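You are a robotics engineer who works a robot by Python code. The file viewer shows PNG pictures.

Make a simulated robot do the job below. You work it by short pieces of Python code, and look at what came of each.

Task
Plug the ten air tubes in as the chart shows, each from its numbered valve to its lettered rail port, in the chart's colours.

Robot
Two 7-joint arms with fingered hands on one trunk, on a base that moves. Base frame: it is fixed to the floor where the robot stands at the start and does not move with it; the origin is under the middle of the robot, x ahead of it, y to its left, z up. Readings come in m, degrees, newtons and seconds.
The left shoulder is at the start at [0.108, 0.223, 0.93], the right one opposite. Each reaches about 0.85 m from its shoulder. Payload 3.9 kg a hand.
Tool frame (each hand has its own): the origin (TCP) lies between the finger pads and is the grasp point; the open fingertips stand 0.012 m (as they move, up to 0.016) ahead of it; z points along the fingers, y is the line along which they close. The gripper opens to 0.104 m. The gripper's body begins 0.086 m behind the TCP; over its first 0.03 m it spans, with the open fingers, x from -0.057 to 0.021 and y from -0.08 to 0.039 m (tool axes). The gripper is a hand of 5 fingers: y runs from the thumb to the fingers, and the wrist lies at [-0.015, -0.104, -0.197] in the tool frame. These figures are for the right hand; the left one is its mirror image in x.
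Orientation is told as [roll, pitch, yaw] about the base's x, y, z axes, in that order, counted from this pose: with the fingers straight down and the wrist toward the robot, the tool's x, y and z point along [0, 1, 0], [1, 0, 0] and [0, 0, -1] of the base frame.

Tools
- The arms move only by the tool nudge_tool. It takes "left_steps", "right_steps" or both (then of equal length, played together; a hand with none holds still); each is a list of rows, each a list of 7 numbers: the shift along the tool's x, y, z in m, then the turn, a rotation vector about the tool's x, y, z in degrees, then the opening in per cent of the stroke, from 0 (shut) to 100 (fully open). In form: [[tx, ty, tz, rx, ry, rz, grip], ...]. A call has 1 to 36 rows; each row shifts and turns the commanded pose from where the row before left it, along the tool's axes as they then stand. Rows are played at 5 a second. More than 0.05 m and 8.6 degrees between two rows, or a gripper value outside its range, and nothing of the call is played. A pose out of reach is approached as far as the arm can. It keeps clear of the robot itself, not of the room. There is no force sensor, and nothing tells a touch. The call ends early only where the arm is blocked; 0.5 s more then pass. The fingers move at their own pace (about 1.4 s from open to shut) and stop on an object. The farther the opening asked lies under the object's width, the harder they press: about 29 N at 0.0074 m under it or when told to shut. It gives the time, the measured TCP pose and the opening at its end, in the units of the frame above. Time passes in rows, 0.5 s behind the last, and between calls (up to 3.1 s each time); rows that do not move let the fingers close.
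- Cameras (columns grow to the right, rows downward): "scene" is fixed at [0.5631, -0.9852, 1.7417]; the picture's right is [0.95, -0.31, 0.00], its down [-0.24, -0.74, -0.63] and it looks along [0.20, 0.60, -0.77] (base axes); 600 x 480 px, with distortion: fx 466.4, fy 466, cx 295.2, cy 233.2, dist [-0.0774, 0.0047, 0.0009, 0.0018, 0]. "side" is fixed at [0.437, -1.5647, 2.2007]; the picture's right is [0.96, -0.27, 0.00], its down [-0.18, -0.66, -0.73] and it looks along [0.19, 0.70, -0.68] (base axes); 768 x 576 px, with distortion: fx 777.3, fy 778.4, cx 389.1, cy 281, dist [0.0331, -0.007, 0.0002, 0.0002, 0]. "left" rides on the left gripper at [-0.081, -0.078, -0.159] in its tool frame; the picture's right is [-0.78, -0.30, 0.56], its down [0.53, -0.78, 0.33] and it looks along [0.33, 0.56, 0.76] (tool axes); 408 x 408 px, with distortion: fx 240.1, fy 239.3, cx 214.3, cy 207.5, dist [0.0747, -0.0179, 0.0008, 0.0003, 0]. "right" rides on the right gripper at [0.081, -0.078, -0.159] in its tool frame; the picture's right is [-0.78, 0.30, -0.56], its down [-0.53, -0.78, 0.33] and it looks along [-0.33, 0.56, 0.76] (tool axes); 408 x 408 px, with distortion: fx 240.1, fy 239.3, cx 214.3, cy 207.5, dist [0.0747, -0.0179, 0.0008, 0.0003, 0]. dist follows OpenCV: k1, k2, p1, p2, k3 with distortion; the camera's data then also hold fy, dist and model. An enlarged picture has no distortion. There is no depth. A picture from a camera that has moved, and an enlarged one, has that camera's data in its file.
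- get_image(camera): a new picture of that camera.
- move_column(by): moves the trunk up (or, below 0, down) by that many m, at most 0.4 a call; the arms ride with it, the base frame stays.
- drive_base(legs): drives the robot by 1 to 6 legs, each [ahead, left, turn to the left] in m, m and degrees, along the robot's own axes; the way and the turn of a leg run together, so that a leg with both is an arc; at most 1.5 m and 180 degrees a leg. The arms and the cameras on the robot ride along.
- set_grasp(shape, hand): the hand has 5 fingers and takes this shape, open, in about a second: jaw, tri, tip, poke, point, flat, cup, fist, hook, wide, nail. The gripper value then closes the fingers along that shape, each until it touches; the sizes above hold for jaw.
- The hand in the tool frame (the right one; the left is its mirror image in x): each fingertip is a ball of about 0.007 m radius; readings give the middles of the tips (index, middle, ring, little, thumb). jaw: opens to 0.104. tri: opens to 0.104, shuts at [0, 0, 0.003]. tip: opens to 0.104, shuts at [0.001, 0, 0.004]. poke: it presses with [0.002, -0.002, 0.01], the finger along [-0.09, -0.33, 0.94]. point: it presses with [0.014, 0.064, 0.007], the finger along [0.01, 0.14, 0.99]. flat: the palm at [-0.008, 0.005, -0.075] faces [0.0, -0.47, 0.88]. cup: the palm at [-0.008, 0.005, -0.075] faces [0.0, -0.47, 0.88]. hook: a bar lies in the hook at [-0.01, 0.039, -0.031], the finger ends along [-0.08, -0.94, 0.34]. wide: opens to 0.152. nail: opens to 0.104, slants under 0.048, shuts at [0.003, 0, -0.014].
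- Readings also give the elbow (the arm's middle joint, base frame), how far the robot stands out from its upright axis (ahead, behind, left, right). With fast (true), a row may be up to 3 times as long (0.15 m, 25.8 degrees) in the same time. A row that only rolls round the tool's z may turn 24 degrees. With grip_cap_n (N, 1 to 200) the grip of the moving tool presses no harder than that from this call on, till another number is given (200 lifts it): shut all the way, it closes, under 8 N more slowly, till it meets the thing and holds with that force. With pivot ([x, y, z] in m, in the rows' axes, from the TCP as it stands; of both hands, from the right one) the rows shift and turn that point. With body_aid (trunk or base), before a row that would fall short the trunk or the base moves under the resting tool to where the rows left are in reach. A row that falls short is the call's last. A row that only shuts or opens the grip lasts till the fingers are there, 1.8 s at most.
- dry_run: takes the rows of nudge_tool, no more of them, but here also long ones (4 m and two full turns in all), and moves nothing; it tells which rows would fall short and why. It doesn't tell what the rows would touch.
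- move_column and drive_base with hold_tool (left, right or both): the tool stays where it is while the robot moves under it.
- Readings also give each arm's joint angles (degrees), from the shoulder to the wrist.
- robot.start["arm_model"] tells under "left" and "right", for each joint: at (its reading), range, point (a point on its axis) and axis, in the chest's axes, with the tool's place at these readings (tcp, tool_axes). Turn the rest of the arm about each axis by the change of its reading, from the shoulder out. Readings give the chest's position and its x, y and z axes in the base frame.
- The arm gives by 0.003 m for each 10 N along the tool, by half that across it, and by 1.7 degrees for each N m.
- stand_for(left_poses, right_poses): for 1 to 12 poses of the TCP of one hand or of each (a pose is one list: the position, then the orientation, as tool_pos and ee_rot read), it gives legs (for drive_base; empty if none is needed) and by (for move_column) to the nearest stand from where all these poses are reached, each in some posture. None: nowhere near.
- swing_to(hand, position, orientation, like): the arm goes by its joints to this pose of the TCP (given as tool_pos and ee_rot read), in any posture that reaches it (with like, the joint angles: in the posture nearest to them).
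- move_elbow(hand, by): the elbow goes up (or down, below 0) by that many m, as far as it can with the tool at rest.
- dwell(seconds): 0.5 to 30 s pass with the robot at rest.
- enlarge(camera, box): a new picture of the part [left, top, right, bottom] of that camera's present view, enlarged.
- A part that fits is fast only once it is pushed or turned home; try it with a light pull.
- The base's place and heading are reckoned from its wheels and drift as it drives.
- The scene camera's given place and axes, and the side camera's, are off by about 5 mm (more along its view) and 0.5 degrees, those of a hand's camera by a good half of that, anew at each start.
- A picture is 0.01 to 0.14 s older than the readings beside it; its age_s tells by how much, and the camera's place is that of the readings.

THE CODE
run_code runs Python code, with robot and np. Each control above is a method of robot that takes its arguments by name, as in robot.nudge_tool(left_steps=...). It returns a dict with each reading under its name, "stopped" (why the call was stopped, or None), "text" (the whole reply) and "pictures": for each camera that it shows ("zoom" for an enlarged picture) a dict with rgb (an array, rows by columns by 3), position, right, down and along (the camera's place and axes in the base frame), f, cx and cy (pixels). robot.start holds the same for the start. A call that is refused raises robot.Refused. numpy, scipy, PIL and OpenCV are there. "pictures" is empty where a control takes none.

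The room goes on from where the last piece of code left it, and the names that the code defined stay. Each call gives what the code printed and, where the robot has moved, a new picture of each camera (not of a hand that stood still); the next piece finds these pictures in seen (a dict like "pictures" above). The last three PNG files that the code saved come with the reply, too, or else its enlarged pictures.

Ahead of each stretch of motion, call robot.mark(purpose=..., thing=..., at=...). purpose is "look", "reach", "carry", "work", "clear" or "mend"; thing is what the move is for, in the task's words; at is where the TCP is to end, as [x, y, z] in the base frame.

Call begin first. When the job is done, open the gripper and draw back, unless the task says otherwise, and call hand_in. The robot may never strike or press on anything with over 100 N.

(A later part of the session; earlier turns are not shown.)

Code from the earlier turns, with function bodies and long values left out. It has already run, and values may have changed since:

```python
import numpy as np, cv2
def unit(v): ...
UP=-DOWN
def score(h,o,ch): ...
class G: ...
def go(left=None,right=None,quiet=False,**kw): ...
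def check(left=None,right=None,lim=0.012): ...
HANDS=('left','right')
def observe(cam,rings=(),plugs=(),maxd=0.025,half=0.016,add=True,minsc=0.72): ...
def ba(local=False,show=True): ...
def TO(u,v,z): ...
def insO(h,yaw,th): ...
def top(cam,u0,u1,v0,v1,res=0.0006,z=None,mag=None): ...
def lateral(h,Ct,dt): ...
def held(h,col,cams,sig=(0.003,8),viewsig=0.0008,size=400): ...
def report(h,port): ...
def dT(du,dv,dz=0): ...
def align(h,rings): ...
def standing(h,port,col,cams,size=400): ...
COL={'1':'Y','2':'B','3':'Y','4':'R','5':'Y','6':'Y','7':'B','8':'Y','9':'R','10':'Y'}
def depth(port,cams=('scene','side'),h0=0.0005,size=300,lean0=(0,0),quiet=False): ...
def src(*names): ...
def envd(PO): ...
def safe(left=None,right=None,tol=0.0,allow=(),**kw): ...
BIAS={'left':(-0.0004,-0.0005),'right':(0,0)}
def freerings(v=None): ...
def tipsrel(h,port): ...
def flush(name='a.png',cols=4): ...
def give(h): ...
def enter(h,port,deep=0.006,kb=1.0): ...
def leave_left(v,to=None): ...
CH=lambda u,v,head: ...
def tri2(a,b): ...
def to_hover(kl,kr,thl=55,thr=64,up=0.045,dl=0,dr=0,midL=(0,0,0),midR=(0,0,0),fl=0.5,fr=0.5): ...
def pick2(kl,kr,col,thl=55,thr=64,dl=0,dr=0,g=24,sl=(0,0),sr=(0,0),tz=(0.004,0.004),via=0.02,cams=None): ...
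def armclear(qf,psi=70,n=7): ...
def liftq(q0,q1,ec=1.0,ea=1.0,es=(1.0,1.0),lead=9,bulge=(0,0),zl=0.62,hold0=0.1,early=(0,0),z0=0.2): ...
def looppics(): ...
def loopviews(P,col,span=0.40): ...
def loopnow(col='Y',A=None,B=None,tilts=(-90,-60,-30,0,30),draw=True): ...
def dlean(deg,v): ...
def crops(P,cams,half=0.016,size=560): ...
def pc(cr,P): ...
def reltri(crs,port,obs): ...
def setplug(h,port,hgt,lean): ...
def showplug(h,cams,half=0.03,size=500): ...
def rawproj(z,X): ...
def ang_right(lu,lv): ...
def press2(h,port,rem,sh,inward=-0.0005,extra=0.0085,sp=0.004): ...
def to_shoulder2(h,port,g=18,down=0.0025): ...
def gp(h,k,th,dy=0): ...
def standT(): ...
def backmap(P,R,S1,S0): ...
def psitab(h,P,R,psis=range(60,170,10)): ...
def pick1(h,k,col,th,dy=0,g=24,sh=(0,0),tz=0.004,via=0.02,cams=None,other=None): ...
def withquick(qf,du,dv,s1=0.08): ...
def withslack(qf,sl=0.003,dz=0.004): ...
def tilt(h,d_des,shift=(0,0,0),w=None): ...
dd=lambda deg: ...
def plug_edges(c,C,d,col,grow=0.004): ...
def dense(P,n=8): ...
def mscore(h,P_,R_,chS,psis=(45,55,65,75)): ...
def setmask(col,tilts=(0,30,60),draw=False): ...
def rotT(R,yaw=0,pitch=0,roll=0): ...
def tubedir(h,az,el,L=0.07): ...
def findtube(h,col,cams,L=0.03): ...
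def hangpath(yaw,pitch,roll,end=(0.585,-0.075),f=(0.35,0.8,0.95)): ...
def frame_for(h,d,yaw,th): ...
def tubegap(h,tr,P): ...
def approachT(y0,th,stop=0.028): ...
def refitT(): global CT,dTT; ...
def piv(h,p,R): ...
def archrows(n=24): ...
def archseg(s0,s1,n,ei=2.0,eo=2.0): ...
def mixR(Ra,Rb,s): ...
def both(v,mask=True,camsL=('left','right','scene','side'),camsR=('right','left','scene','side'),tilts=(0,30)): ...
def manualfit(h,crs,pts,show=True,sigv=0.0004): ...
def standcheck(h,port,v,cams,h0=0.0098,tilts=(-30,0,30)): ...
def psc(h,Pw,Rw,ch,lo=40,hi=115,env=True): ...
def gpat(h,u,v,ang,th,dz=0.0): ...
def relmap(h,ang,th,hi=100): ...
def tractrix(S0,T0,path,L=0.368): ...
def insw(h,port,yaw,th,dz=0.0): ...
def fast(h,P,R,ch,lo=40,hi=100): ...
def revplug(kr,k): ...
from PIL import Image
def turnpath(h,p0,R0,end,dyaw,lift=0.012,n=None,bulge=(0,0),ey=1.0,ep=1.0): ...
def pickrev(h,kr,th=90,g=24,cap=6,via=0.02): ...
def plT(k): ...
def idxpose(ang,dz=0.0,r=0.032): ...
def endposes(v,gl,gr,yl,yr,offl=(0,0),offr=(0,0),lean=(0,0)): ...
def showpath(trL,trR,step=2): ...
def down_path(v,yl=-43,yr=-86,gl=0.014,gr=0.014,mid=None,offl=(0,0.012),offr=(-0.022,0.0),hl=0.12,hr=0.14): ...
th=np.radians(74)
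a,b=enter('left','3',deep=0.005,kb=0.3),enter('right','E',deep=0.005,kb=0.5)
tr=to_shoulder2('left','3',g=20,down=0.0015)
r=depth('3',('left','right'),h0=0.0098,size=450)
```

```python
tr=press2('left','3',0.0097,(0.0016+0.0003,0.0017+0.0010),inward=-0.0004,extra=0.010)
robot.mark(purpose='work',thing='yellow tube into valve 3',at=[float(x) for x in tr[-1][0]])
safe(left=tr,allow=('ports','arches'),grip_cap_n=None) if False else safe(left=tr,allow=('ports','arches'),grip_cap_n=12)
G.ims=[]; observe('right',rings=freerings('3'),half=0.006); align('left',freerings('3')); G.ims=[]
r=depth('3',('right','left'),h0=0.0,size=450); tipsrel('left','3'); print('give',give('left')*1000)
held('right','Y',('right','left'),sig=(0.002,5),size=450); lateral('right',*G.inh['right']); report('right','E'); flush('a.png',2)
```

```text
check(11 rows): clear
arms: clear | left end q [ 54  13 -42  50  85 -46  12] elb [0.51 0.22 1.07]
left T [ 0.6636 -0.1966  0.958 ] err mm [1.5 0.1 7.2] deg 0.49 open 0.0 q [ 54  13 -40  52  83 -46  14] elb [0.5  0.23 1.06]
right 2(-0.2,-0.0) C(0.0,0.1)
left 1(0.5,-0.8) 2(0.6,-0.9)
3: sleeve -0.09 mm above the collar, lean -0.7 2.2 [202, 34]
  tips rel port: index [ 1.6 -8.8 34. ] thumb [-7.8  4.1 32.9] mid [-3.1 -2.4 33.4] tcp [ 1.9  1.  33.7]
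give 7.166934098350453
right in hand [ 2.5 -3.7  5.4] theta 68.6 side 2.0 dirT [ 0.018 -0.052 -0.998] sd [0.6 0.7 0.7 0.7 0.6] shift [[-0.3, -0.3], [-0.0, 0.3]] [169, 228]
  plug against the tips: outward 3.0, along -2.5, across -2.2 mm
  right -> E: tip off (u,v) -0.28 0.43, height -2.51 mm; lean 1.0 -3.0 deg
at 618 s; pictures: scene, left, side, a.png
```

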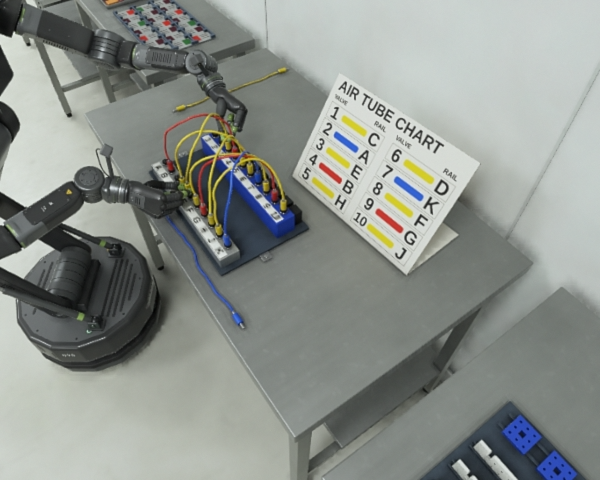

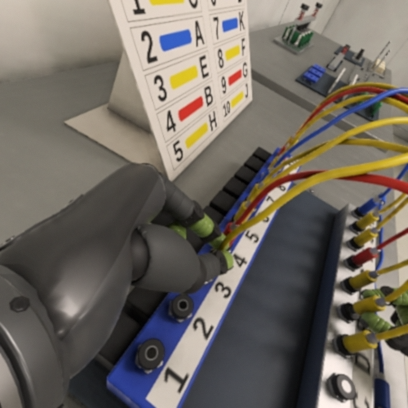

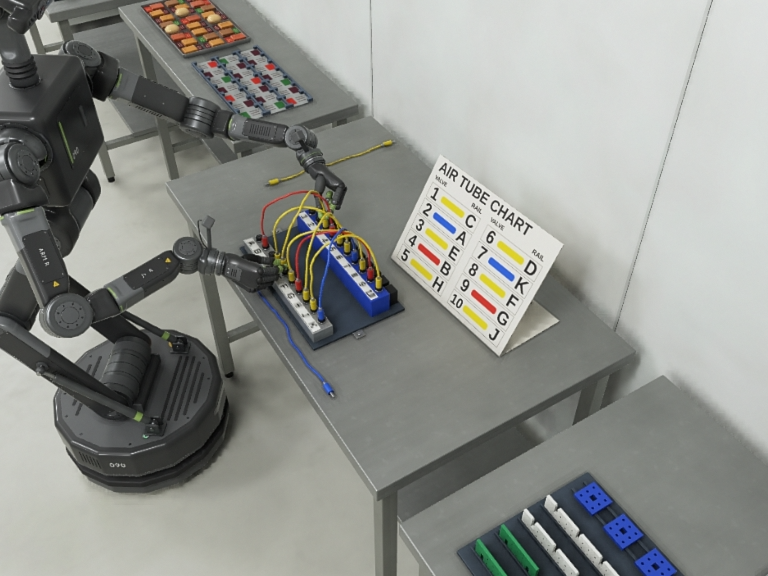

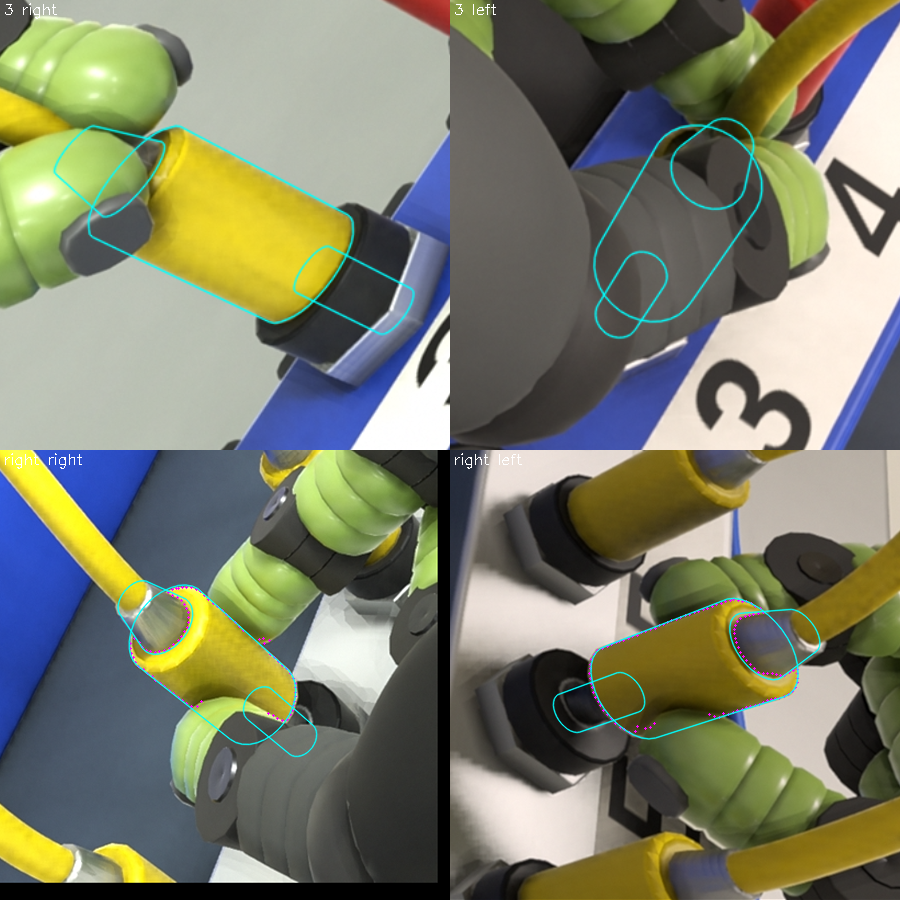

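```python
G.ims=[]
for p_ in ('3','4','5'):
    depth(p_,('right',),h0=-0.0005,size=400)
for p_ in ('3','4'): depth(p_,('scene','side'),h0=-0.0005,size=400)
flush('a.png',4)
```

```text
3: sleeve -0.88 mm above the collar, lean -3.6 2.2 [203]
4: sleeve -0.62 mm above the collar, lean -4.3 0.5 [202]
5: sleeve -0.73 mm above the collar, lean -4.8 1.0 [184]
3: sleeve -0.50 mm above the collar, lean -0.0 0.0 [0, 7]
4: sleeve -1.40 mm above the collar, lean -2.0 -4.1 [72, 73]
at 618 s; pictures: a.png
```

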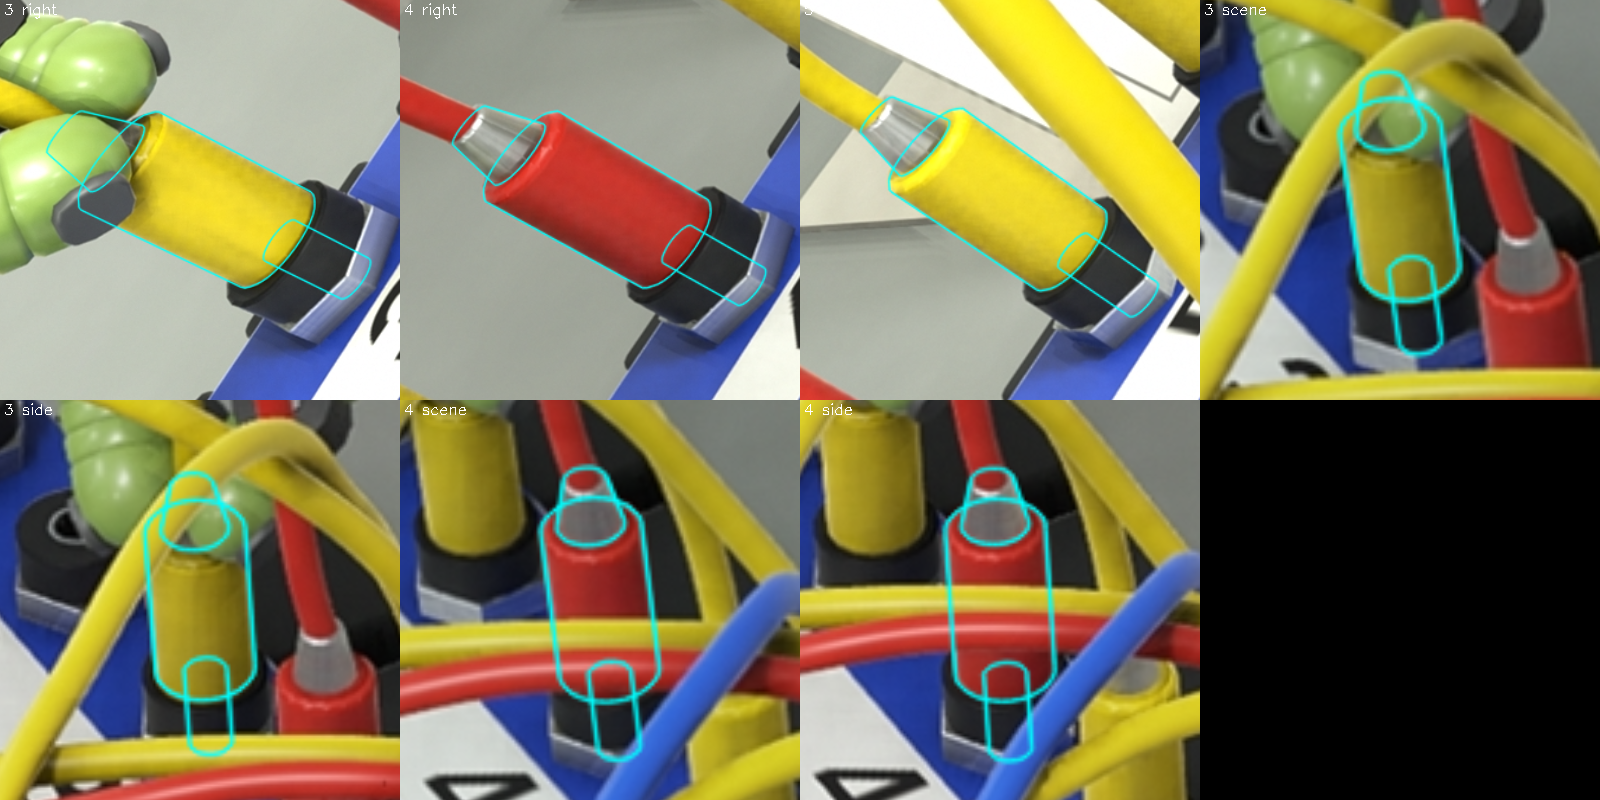

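```python
tl=leave_left('3',(TO(0.68,-0.12,0.995),insO('left',-56,48),24))
robot.mark(purpose='clear',thing='yellow tube in valve 3',at=[float(x) for x in tl[-1][0]])
safe(left=tl,allow=('ports','arches'),grip_cap_n=6); G.done.add('3')
G.ims=[]
for k in HANDS: observe(k,rings=freerings('3'),half=0.006)
ba(local=True,show=False); G.ims=[]
held('right','Y',('right','left'),sig=(0.002,5),size=450); lateral('right',*G.inh['right']); report('right','E'); flush('a.png',2)
tr=to_shoulder2('right','E',g=18,down=0.0015); check(right=tr)
```

```text
check(11 rows): clear
arms: clear | left end q [ 56  21 -34  54  88 -67   0] elb [0.53 0.26 1.08]
left T [ 0.6835 -0.1022  0.9932] err mm [ 0.3  1.9 -1.8] deg 0.51 open 0.0252 q [ 56  23 -37  56  90 -65   2] elb [0.53 0.28 1.08]
left 2(-0.3,1.1) C(-0.0,0.7)
right 2(1.8,2.2) C(-0.0,1.1)
right in hand [ 2.5 -3.4  6.2] theta 71.4 side -0.2 dirT [-0.037 -0.016 -0.999] sd [0.6 0.7 0.7 0.7 0.7] shift [[-0.3, 0.2], [0.6, 0.0]] [166, 142]
  plug against the tips: outward 3.6, along -2.3, across -1.9 mm
  right -> E: tip off (u,v) -0.34 0.35, height -2.52 mm; lean -2.1 -0.9 deg
check(9 rows): right rail rpip 11.0mm@1; right ports itip 5.4mm@3; right ports idip 4.2mm@4; right arches idip 7.0mm@8; right arches itip 11.5mm@5
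at 621 s; pictures: scene, left, side, a.png
```

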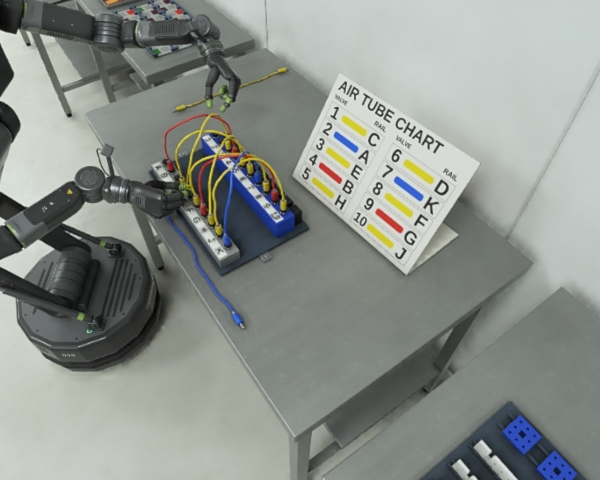

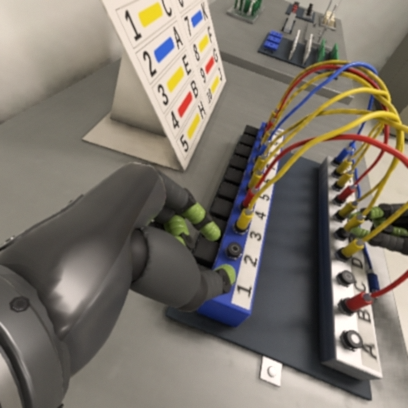

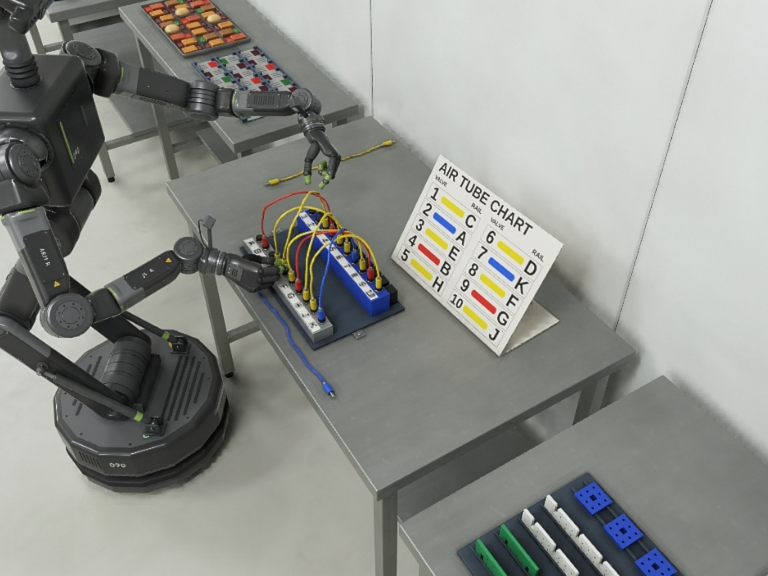

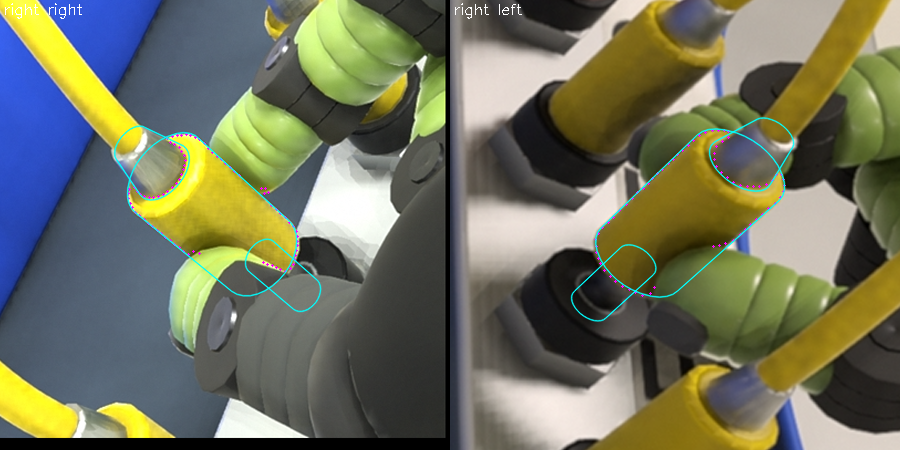

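```python
tr=to_shoulder2('right','E',g=18,down=0.002)
robot.mark(purpose='work',thing='yellow tube into port E',at=[float(x) for x in tr[-1][0]])
safe(right=tr,allow=('ports','arches'),grip_cap_n=6)
def standcheck2(h,port,v,cams,h0=0.0098):
    G.ims=[]; G.tubemask=None
    for k in HANDS: observe(k,rings=freerings(v),half=0.006)
    ba(local=True,show=False); G.ims=[]
    r=depth(port,cams,h0=h0,size=450); G.plug[h]=(r[2],r[3]); G.Pk=G.plug[h]
    standing(h,port,COL[v],cams,size=450); print(G.inh[h]); tipsrel(h,port); flush(cols=len(cams))
standcheck2('right','E','3',('right','left'))
```

```text
check(9 rows): right rail rpip 10.6mm@1; right ports itip 5.4mm@3; right ports idip 4.2mm@4; right arches idip 7.0mm@7; right arches itip 11.7mm@5
arms: clear | right end q [ 23  36 -50 106 -27 -53 150] elb [ 0.01 -0.27  0.99]
right T [ 0.5089 -0.2755  0.9439] err mm [1.2 1.9 0.9] deg 0.26 open 0.0162 q [ 22  35 -48 107 -28 -54 148] elb [ 0.01 -0.26  0.99]
left 2(-0.3,0.9) C(0.0,0.5)
right 2(1.8,1.4) C(1.1,1.1)
E: sleeve 10.06 mm above the collar, lean -3.2 -1.3 [183, 125]
  right -> E: tip off (u,v) 0.70 0.55, height -2.75 mm; lean -3.1 -1.1 deg
  plug against the tips: outward -0.9, along -0.6, across -1.1 mm
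   [183, 125] [[-0.0, 0.3], [0.1, -0.2]]
(array([-0.0169, -0.0009,  0.0086]), array([-0.9529, -0.0042,  0.3032]))
  tips rel port: index [  6.5 -16.8  41.2] thumb [ 1.4 17.  40.8] mid [ 4.   0.1 41. ] tcp [ 0.   0.1 41.7]
at 624 s; pictures: scene, right, side, a.png
```

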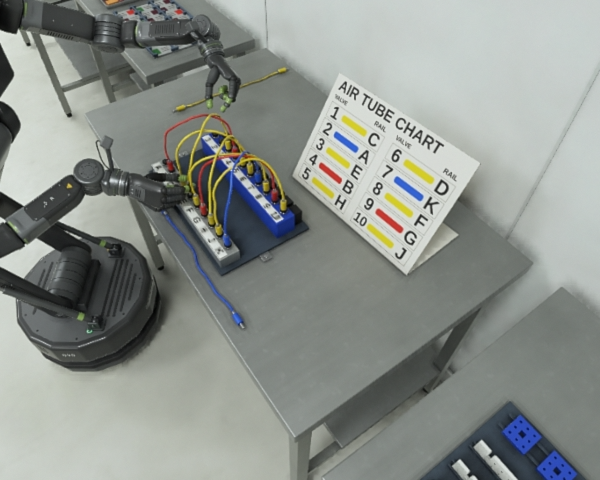

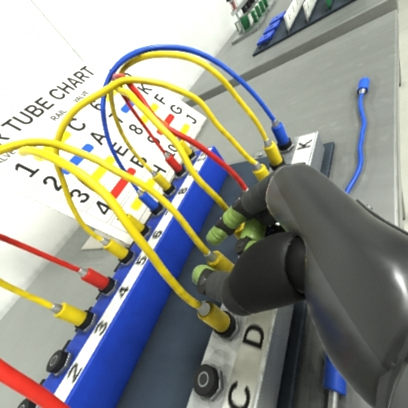

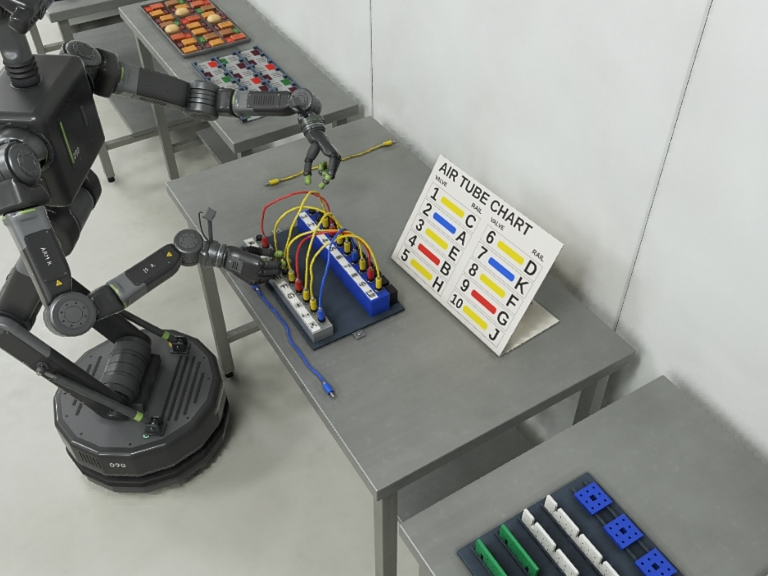

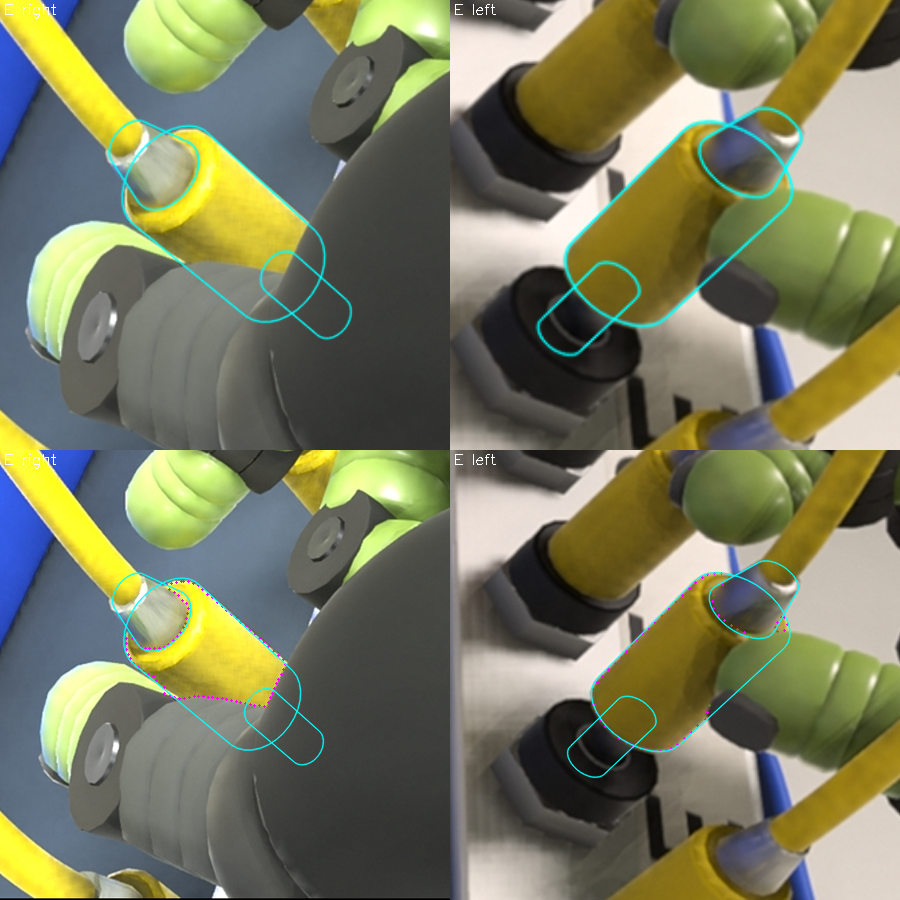

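```python
tr=press2('right','E',0.010,(-0.0030,-0.0002),inward=0.0,extra=0.0105)
robot.mark(purpose='work',thing='yellow tube into port E',at=[float(x) for x in tr[-1][0]])
safe(right=tr,allow=('ports','arches'),grip_cap_n=12)
G.ims=[]; observe('left',rings=freerings('3'),half=0.006); align('right',freerings('3')); G.ims=[]
for p_ in ('E','F','D'): depth(p_,('left',),h0=-0.0005,size=400)
depth('E',('scene','side'),h0=-0.0005,size=400)
tipsrel('right','E'); print('give',give('right')*1000); flush('a.png',3)
```

```text
check(11 rows): right arches idip 8.4mm@0; right ports itip 10.7mm@9; right ports idip 6.5mm@10
arms: clear | right end q [ 20  35 -48 105 -30 -51 150] elb [ 0.   -0.26  0.99]
STOPPED None 0.014091719417116877 t: 627.6
left_tool_pos: [0.6847, 0.0923, 0.9939]
left_ee_rot: [-48.0, 0.3, -38.4]
left_opening: 0.0252
left_shape: tip
left_fingertips: [[-0.0008, 0.0189, 0.0041], [0.0078, -0.0046, -0.0472], [0.0257, -0.0069, -0.0547], [0.0362, -0.0079, -0.0615], [-0.0005, -0.0199, 0.0033]]
left_joint angles: [56.2, 22.6, -36.6, 55.9, 90.2, -65.1, 1.8]
left_elbow: [0.433, 0.42, 1.0844]
right_tool_pos: [0.5619, -0.1243, 0.9401]
right_ee_rot: [70.6, -1.6, -68.6]
right_opening: 0.0003
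right_shape: tip
right_fingertips: [[0.001, 0.0061, 0.005], [-0.0094, -0.0033, -0.06], [-0.0249, -0.0045, -0.0648], [-0.0368, -0.0062, -0.0699], [0.0005, -0.0099, 0.0039]]
right_joint angles: [20.6, 34.2, -47.1, 105.4, -30.4, -51.3, 150.2]
right_elbow: [0.0821, -0.241, 0.9882]
right joints allow a turn about the tool's z of: [150.0, -60.0]
trunk travel left (down, up): [-0.357, 0.035]
robot x, y, heading: [0.0709, 0.174, -16.3]
stands out: [0.676, 0.33, 0.413, 0.473]
chest position: [0.0462, 0.1813, 1.2415]
chest axes: [[0.9599, -0.2803, -0.0044], [0.2803, 0.9599, -0.0002], [0.0043, -0.0011, 1.0]]
left T [ 0.6813 -0.1031  0.994 ] err mm [-1.5  0.4 -1. ] deg 0.41 open 0.0252 q [ 56  23 -37  56  90 -65   2] elb [0.53 0.28 1.08]
right T [ 0.5054 -0.2758  0.9395] err mm [ 0.6  1.8 13.4] deg 1.35 open 0.0003 q [ 21  34 -47 105 -30 -51 150] elb [ 0.01 -0.25  0.99]
Traceback (most recent call last):
  File "code394", line 3, in <module>
    safe(right=tr,allow=('ports','arches'),grip_cap_n=12)
    ~~~~^^^^^^^^^^^^^^^^^^^^^^^^^^^^^^^^^^^^^^^^^^^^^^^^^
RuntimeError: stopped
at 628 s; pictures: scene, right, side
```

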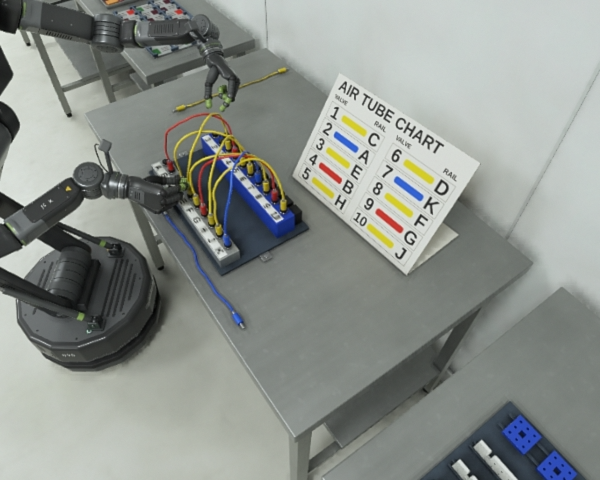

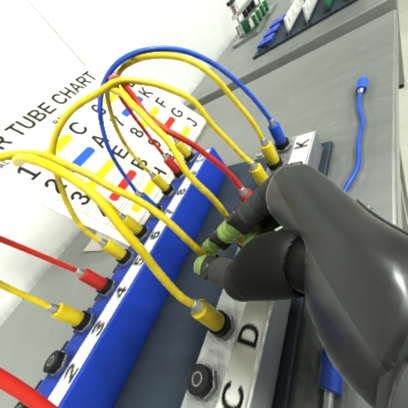

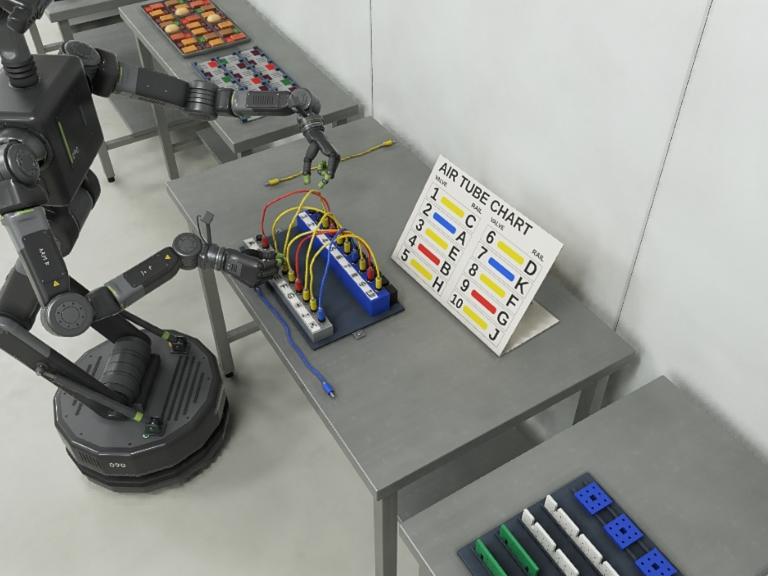

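```python
G.ims=[]; observe('left',rings=freerings('3'),half=0.006); align('right',freerings('3')); G.ims=[]
depth('E',('left',),h0=0.004,size=500); depth('E',('left','right'),h0=0.004,size=500)
depth('E',('scene','side'),h0=0.004,size=500)
tipsrel('right','E'); print('give',give('right')*1000, G.cmd['right'][0], tr[-1][0]); flush('a.png',3)
```

```text
left 2(-0.5,-1.0) C(-0.3,-1.2)
right 2(0.3,1.7) C(0.0,1.6)
E: sleeve 2.39 mm above the collar, lean -2.0 -0.6 [115]
E: sleeve 2.28 mm above the collar, lean -2.1 -0.9 [116, 28]
E: sleeve 2.97 mm above the collar, lean -11.9 -0.4 [53, 52]
  tips rel port: index [ 2.4 -6.7 37.2] thumb [ 0.1  9.2 36.6] mid [ 1.3  1.3 36.9] tcp [-3.  -0.9 37.7]
give 0.0 [ 0.5624 -0.1235  0.9395] [ 0.5618 -0.1253  0.926 ]
at 628 s; pictures: a.png
```

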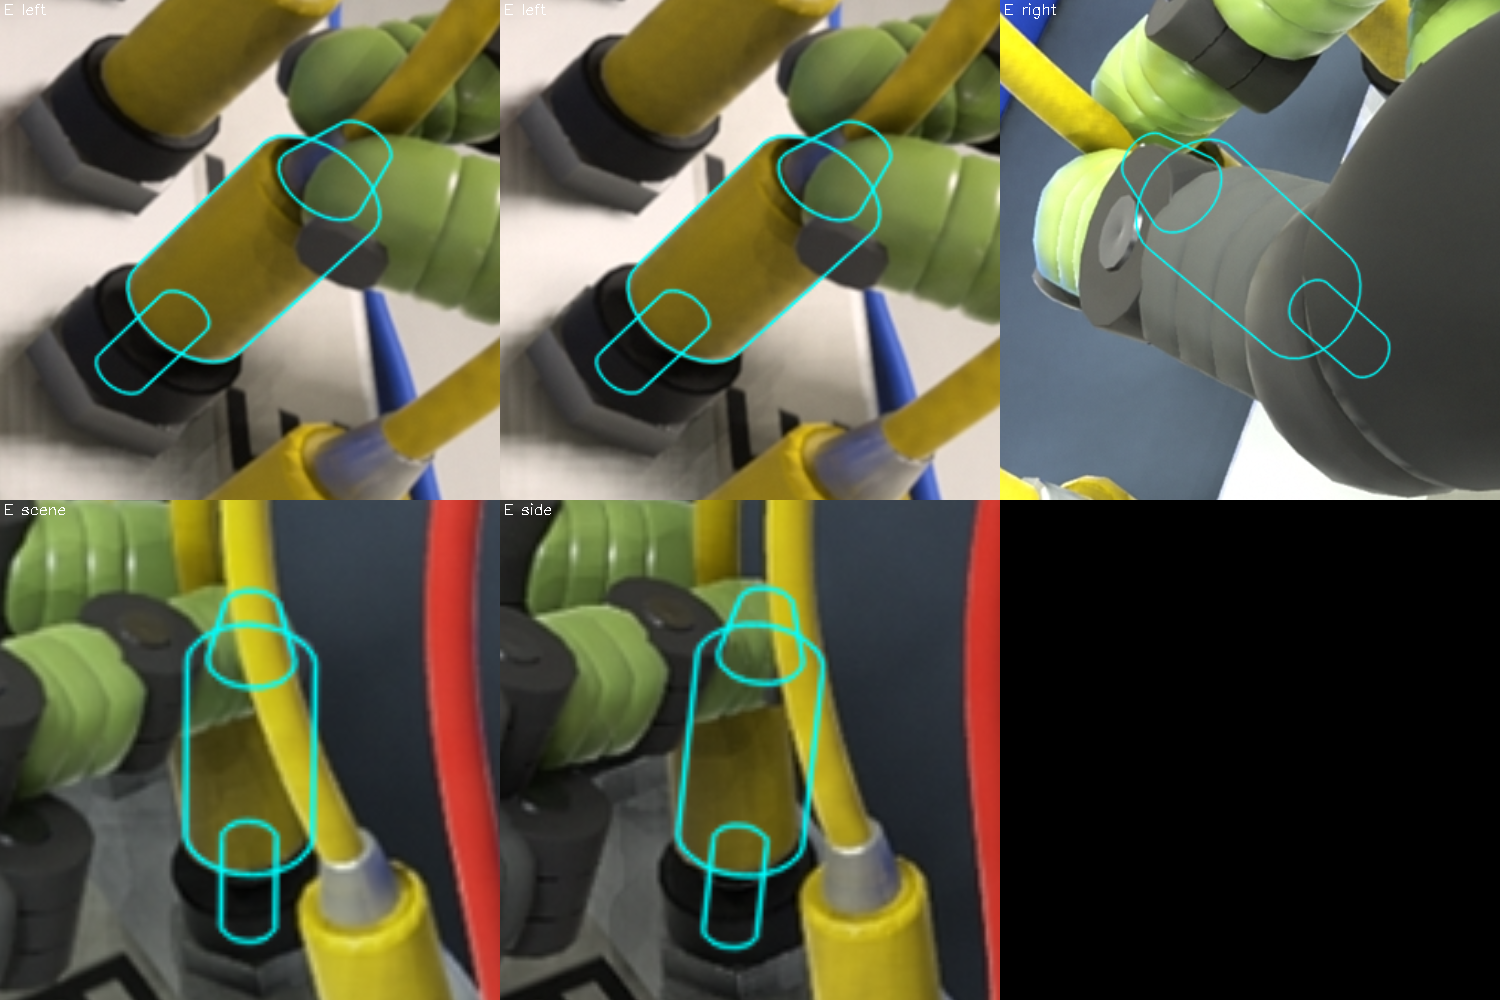

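```python
G.cmd['right']=(tr[-1][0].copy(),tr[-1][1].copy()); G.cmd['left']=(tl[-1][0].copy(),tl[-1][1].copy())
p,R=G.cmd['right']; s=dT(-0.0022,-0.0010)
rows=[(p+UP*0.003+s*0.3,R,0),(p+UP*0.004+s*0.7,R,0),(p+UP*0.003+s,R,0),(p+UP*0.002+s,R,0)]
robot.mark(purpose='work',thing='yellow tube into port E',at=[float(x) for x in rows[-1][0]])
go(right=rows)
G.ims=[]; observe('left',rings=freerings('3'),half=0.006); align('right',freerings('3')); G.ims=[]
for p_ in ('E','F','D'): depth(p_,('left',),h0=0.0005,size=450)
tipsrel('right','E'); print('give',give('right')*1000); flush('a.png',3)
```

```text
right T [ 0.5041 -0.2768  0.9366] err mm [1.4 2.2 8.5] deg 0.81 open 0.0003 q [ 21  35 -48 106 -30 -52 151] elb [ 0.01 -0.26  0.99]
left 2(0.0,-2.3) C(-0.7,-3.1)
right 2(0.9,1.0) C(0.5,0.9)
E: sleeve -1.17 mm above the collar, lean 0.1 -0.2 [120]
F: sleeve -1.30 mm above the collar, lean 4.0 4.0 [140]
D: sleeve -0.64 mm above the collar, lean 4.0 3.6 [176]
  tips rel port: index [ 1.1 -6.9 34.1] thumb [-1.2  9.  33.6] mid [-0.1  1.1 33.9] tcp [-4.4 -1.1 34.7]
give 8.546671984934417
at 629 s; pictures: scene, right, side, a.png
```

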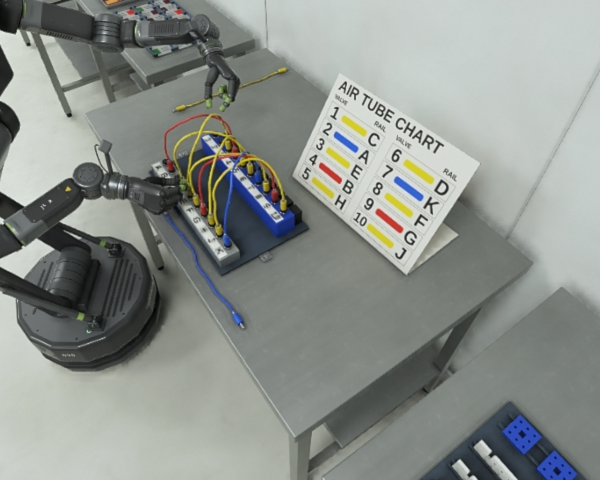

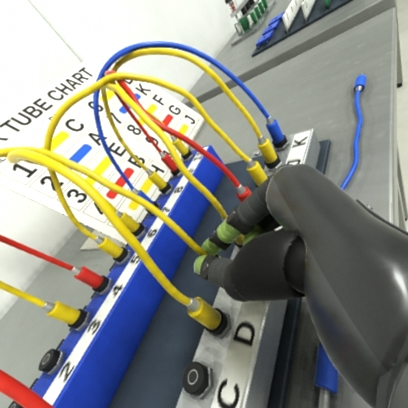

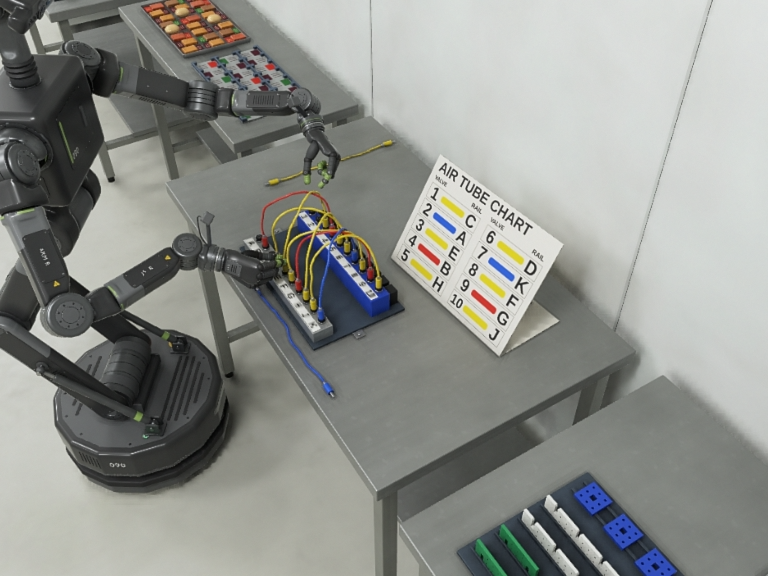

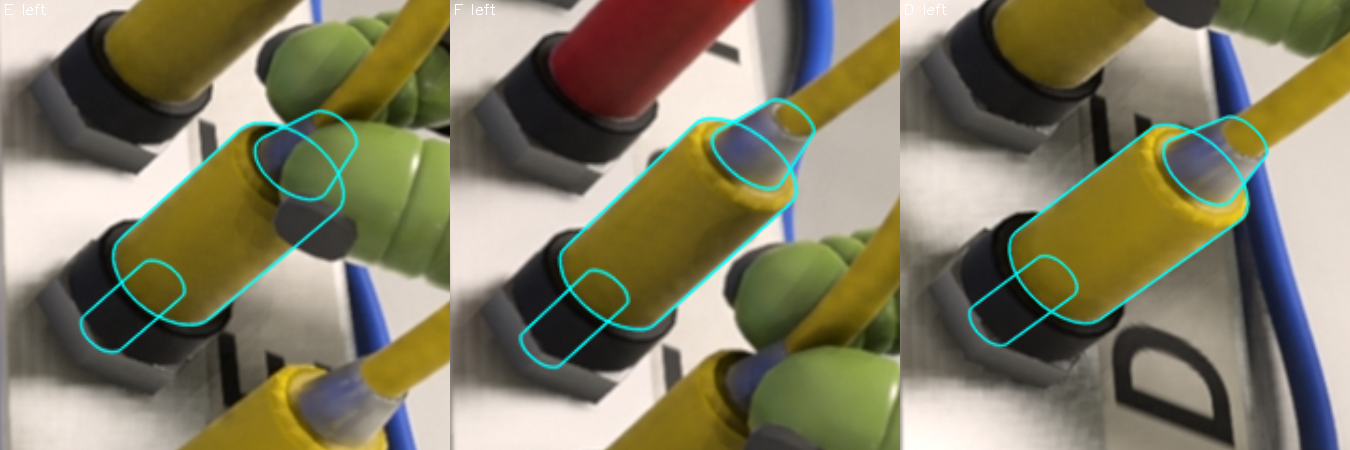

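```python
G.done.add('E')
im=top('side',0.36,0.56,-0.72,-0.05,res=0.0005); im2=top('scene',0.36,0.56,-0.72,-0.05,res=0.0005); Image.fromarray(np.vstack([im,im2])).save('t1.png')
print([k for k in G.PL if k.startswith('B2')],[plT(k) for k in G.PL if k.startswith('B2')])
import dis
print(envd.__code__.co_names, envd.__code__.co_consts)
print([k for k in vars(G)])
```

```text
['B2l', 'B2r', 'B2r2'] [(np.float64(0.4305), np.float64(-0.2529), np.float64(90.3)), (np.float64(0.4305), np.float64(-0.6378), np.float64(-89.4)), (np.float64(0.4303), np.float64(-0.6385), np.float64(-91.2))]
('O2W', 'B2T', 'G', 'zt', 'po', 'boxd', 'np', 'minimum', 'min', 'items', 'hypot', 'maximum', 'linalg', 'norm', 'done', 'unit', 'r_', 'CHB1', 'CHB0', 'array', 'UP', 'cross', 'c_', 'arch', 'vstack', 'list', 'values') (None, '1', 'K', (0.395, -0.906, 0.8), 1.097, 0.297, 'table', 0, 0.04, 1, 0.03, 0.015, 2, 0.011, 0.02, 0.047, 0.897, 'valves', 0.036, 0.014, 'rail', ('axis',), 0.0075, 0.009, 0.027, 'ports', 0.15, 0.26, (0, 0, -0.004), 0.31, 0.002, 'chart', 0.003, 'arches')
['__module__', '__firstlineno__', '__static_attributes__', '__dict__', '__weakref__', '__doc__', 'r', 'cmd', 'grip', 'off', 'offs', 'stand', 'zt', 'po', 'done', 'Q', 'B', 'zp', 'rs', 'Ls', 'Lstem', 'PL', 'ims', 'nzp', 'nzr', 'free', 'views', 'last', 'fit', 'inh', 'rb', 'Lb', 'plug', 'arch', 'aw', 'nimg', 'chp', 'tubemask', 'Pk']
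at 629 s; pictures: t1.png
```

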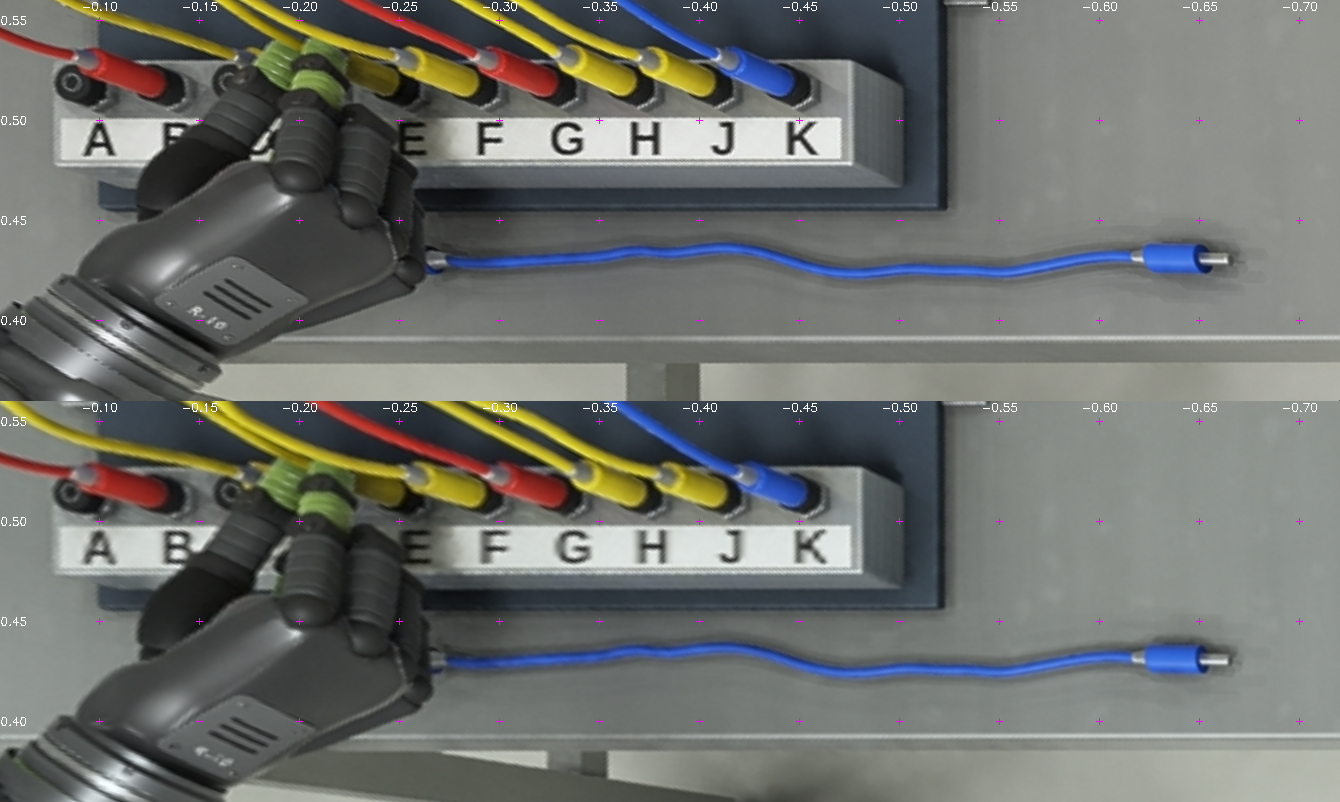

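```python
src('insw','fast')
import itertools,time
t0=time.time()
def Tgt():
    return {'pl52':('left',*gpat('left',0.414,-0.253,90,52),30,120),'pl64':('left',*gpat('left',0.414,-0.253,90,64),30,120),
     'pr':('right',*gpat('right',0.4305,-0.638,-90,58),40,130),
     'il':('left',*insw('left','2',-45,55),30,110),'ir':('right',*insw('right','A',-80,58),40,130)}
TG=Tgt()
for S in [(0.117,0.135,-33.8),(0.117,0.135,-45),(0.117,0.135,-55),(0.12,0.05,-35),(0.12,0.05,-50),(0.12,-0.03,-20),(0.12,-0.03,-35),(0.12,-0.1,-10),(0.12,-0.1,-25),(0.08,-0.1,-20),(0.12,-0.2,0),(0.12,-0.2,-15),(0.16,0.0,-35),(0.16,0.1,-50)]:
    ch_=CH(*S); print(S,{k:psc(t[0],t[1],t[2],ch_,lo=t[3],hi=t[4]) for k,t in TG.items()})
print(time.time()-t0)
```

```text
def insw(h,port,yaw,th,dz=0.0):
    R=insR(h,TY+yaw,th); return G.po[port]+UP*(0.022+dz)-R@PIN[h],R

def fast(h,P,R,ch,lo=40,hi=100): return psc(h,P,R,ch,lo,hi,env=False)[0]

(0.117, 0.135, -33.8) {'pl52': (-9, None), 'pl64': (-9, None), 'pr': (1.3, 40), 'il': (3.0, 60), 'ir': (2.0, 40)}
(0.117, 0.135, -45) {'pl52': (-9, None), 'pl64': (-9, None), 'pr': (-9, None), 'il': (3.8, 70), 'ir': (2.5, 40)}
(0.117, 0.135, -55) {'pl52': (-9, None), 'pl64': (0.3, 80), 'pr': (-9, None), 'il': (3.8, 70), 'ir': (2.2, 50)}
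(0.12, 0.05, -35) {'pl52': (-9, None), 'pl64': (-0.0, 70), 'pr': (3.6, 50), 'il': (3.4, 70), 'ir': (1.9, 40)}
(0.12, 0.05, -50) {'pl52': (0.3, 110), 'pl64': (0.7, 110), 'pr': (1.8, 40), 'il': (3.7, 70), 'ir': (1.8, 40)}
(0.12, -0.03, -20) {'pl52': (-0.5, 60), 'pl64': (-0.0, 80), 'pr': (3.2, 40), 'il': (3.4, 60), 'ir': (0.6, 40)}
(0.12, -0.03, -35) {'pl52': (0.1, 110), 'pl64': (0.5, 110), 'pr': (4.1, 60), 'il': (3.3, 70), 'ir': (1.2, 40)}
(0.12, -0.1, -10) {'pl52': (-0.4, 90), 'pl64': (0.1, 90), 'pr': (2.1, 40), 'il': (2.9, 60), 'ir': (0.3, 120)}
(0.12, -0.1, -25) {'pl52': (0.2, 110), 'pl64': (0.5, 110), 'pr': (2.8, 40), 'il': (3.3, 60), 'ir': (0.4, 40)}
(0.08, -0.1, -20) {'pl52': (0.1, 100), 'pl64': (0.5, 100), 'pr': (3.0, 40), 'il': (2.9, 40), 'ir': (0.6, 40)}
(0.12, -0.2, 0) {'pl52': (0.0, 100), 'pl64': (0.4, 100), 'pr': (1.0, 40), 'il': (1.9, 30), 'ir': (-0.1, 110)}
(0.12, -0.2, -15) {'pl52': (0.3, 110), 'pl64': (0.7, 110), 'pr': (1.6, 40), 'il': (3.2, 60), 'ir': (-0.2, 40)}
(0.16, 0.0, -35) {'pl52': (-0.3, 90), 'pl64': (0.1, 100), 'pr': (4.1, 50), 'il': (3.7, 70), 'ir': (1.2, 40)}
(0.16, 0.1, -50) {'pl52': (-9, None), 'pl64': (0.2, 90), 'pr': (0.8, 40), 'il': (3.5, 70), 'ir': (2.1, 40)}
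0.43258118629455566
at 629 s; pictures: none, as the robot has not moved
```

```python
for S in [(0.117,0.135,-33.8),(0.117,0.135,-45),(0.08,0.08,-40),(0.06,0.04,-35),(0.06,0.0,-40),(0.04,0.0,-30),(0.04,-0.05,-30),(0.0,0.0,-30),(0.06,-0.05,-45)]:
    ch_=CH(*S); print(S,[(th,psc('left',*gpat('left',0.414,-0.253,90,th),ch_,lo=30,hi=130)) for th in (52,64,76,88)],{k:psc(t[0],t[1],t[2],ch_,lo=t[3]-10,hi=t[4]) for k,t in TG.items() if k in('pr','il','ir')})
print(dry_run_test if 'dry_run_test' in globals() else '')
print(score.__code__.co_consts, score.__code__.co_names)
print([ (j['range']) for j in robot.start['arm_model']['left']['joints']] if 'joints' in robot.start['arm_model']['left'] else robot.start['arm_model']['left'])
```

```text
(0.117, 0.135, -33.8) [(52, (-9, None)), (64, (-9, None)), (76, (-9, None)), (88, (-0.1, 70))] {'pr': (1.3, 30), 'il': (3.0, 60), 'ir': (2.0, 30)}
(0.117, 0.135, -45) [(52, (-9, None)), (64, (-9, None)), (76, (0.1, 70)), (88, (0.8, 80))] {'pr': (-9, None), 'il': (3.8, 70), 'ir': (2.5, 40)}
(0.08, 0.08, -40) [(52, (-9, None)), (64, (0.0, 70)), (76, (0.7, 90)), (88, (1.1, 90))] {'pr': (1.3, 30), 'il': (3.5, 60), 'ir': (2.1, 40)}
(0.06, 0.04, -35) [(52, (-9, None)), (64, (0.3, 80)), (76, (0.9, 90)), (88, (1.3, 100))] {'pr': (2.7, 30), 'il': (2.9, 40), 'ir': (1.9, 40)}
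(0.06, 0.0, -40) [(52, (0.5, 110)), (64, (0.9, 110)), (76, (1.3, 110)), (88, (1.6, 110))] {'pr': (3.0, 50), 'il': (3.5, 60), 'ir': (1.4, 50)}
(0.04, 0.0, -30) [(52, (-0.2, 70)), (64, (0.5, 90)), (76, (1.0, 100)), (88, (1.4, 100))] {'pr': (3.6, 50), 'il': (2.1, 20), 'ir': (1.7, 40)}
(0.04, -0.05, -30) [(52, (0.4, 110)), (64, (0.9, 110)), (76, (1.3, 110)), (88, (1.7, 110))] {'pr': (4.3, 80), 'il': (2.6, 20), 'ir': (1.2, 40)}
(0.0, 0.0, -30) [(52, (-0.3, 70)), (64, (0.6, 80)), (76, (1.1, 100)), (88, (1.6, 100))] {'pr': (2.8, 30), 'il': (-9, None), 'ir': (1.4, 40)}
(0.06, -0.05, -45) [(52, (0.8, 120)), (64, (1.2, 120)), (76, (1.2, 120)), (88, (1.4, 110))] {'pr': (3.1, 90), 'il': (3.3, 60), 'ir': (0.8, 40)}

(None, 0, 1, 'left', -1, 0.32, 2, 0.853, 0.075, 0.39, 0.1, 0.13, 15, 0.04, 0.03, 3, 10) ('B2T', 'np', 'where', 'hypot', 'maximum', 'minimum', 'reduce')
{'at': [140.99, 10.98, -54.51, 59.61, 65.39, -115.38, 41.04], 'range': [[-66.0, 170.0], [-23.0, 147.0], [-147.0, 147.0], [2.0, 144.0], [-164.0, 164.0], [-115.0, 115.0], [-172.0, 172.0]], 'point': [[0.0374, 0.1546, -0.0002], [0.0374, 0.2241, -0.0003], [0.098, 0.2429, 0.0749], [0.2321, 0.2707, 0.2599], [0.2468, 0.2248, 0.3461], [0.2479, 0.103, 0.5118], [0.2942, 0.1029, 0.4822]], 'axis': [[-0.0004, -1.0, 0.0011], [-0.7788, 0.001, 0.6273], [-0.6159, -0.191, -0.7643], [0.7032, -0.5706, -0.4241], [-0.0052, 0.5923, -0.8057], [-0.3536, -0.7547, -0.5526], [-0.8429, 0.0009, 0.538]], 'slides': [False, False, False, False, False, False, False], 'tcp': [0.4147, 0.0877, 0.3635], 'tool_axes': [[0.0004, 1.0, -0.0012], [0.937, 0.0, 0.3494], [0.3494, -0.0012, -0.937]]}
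at 629 s; pictures: none, as the robot has not moved
```

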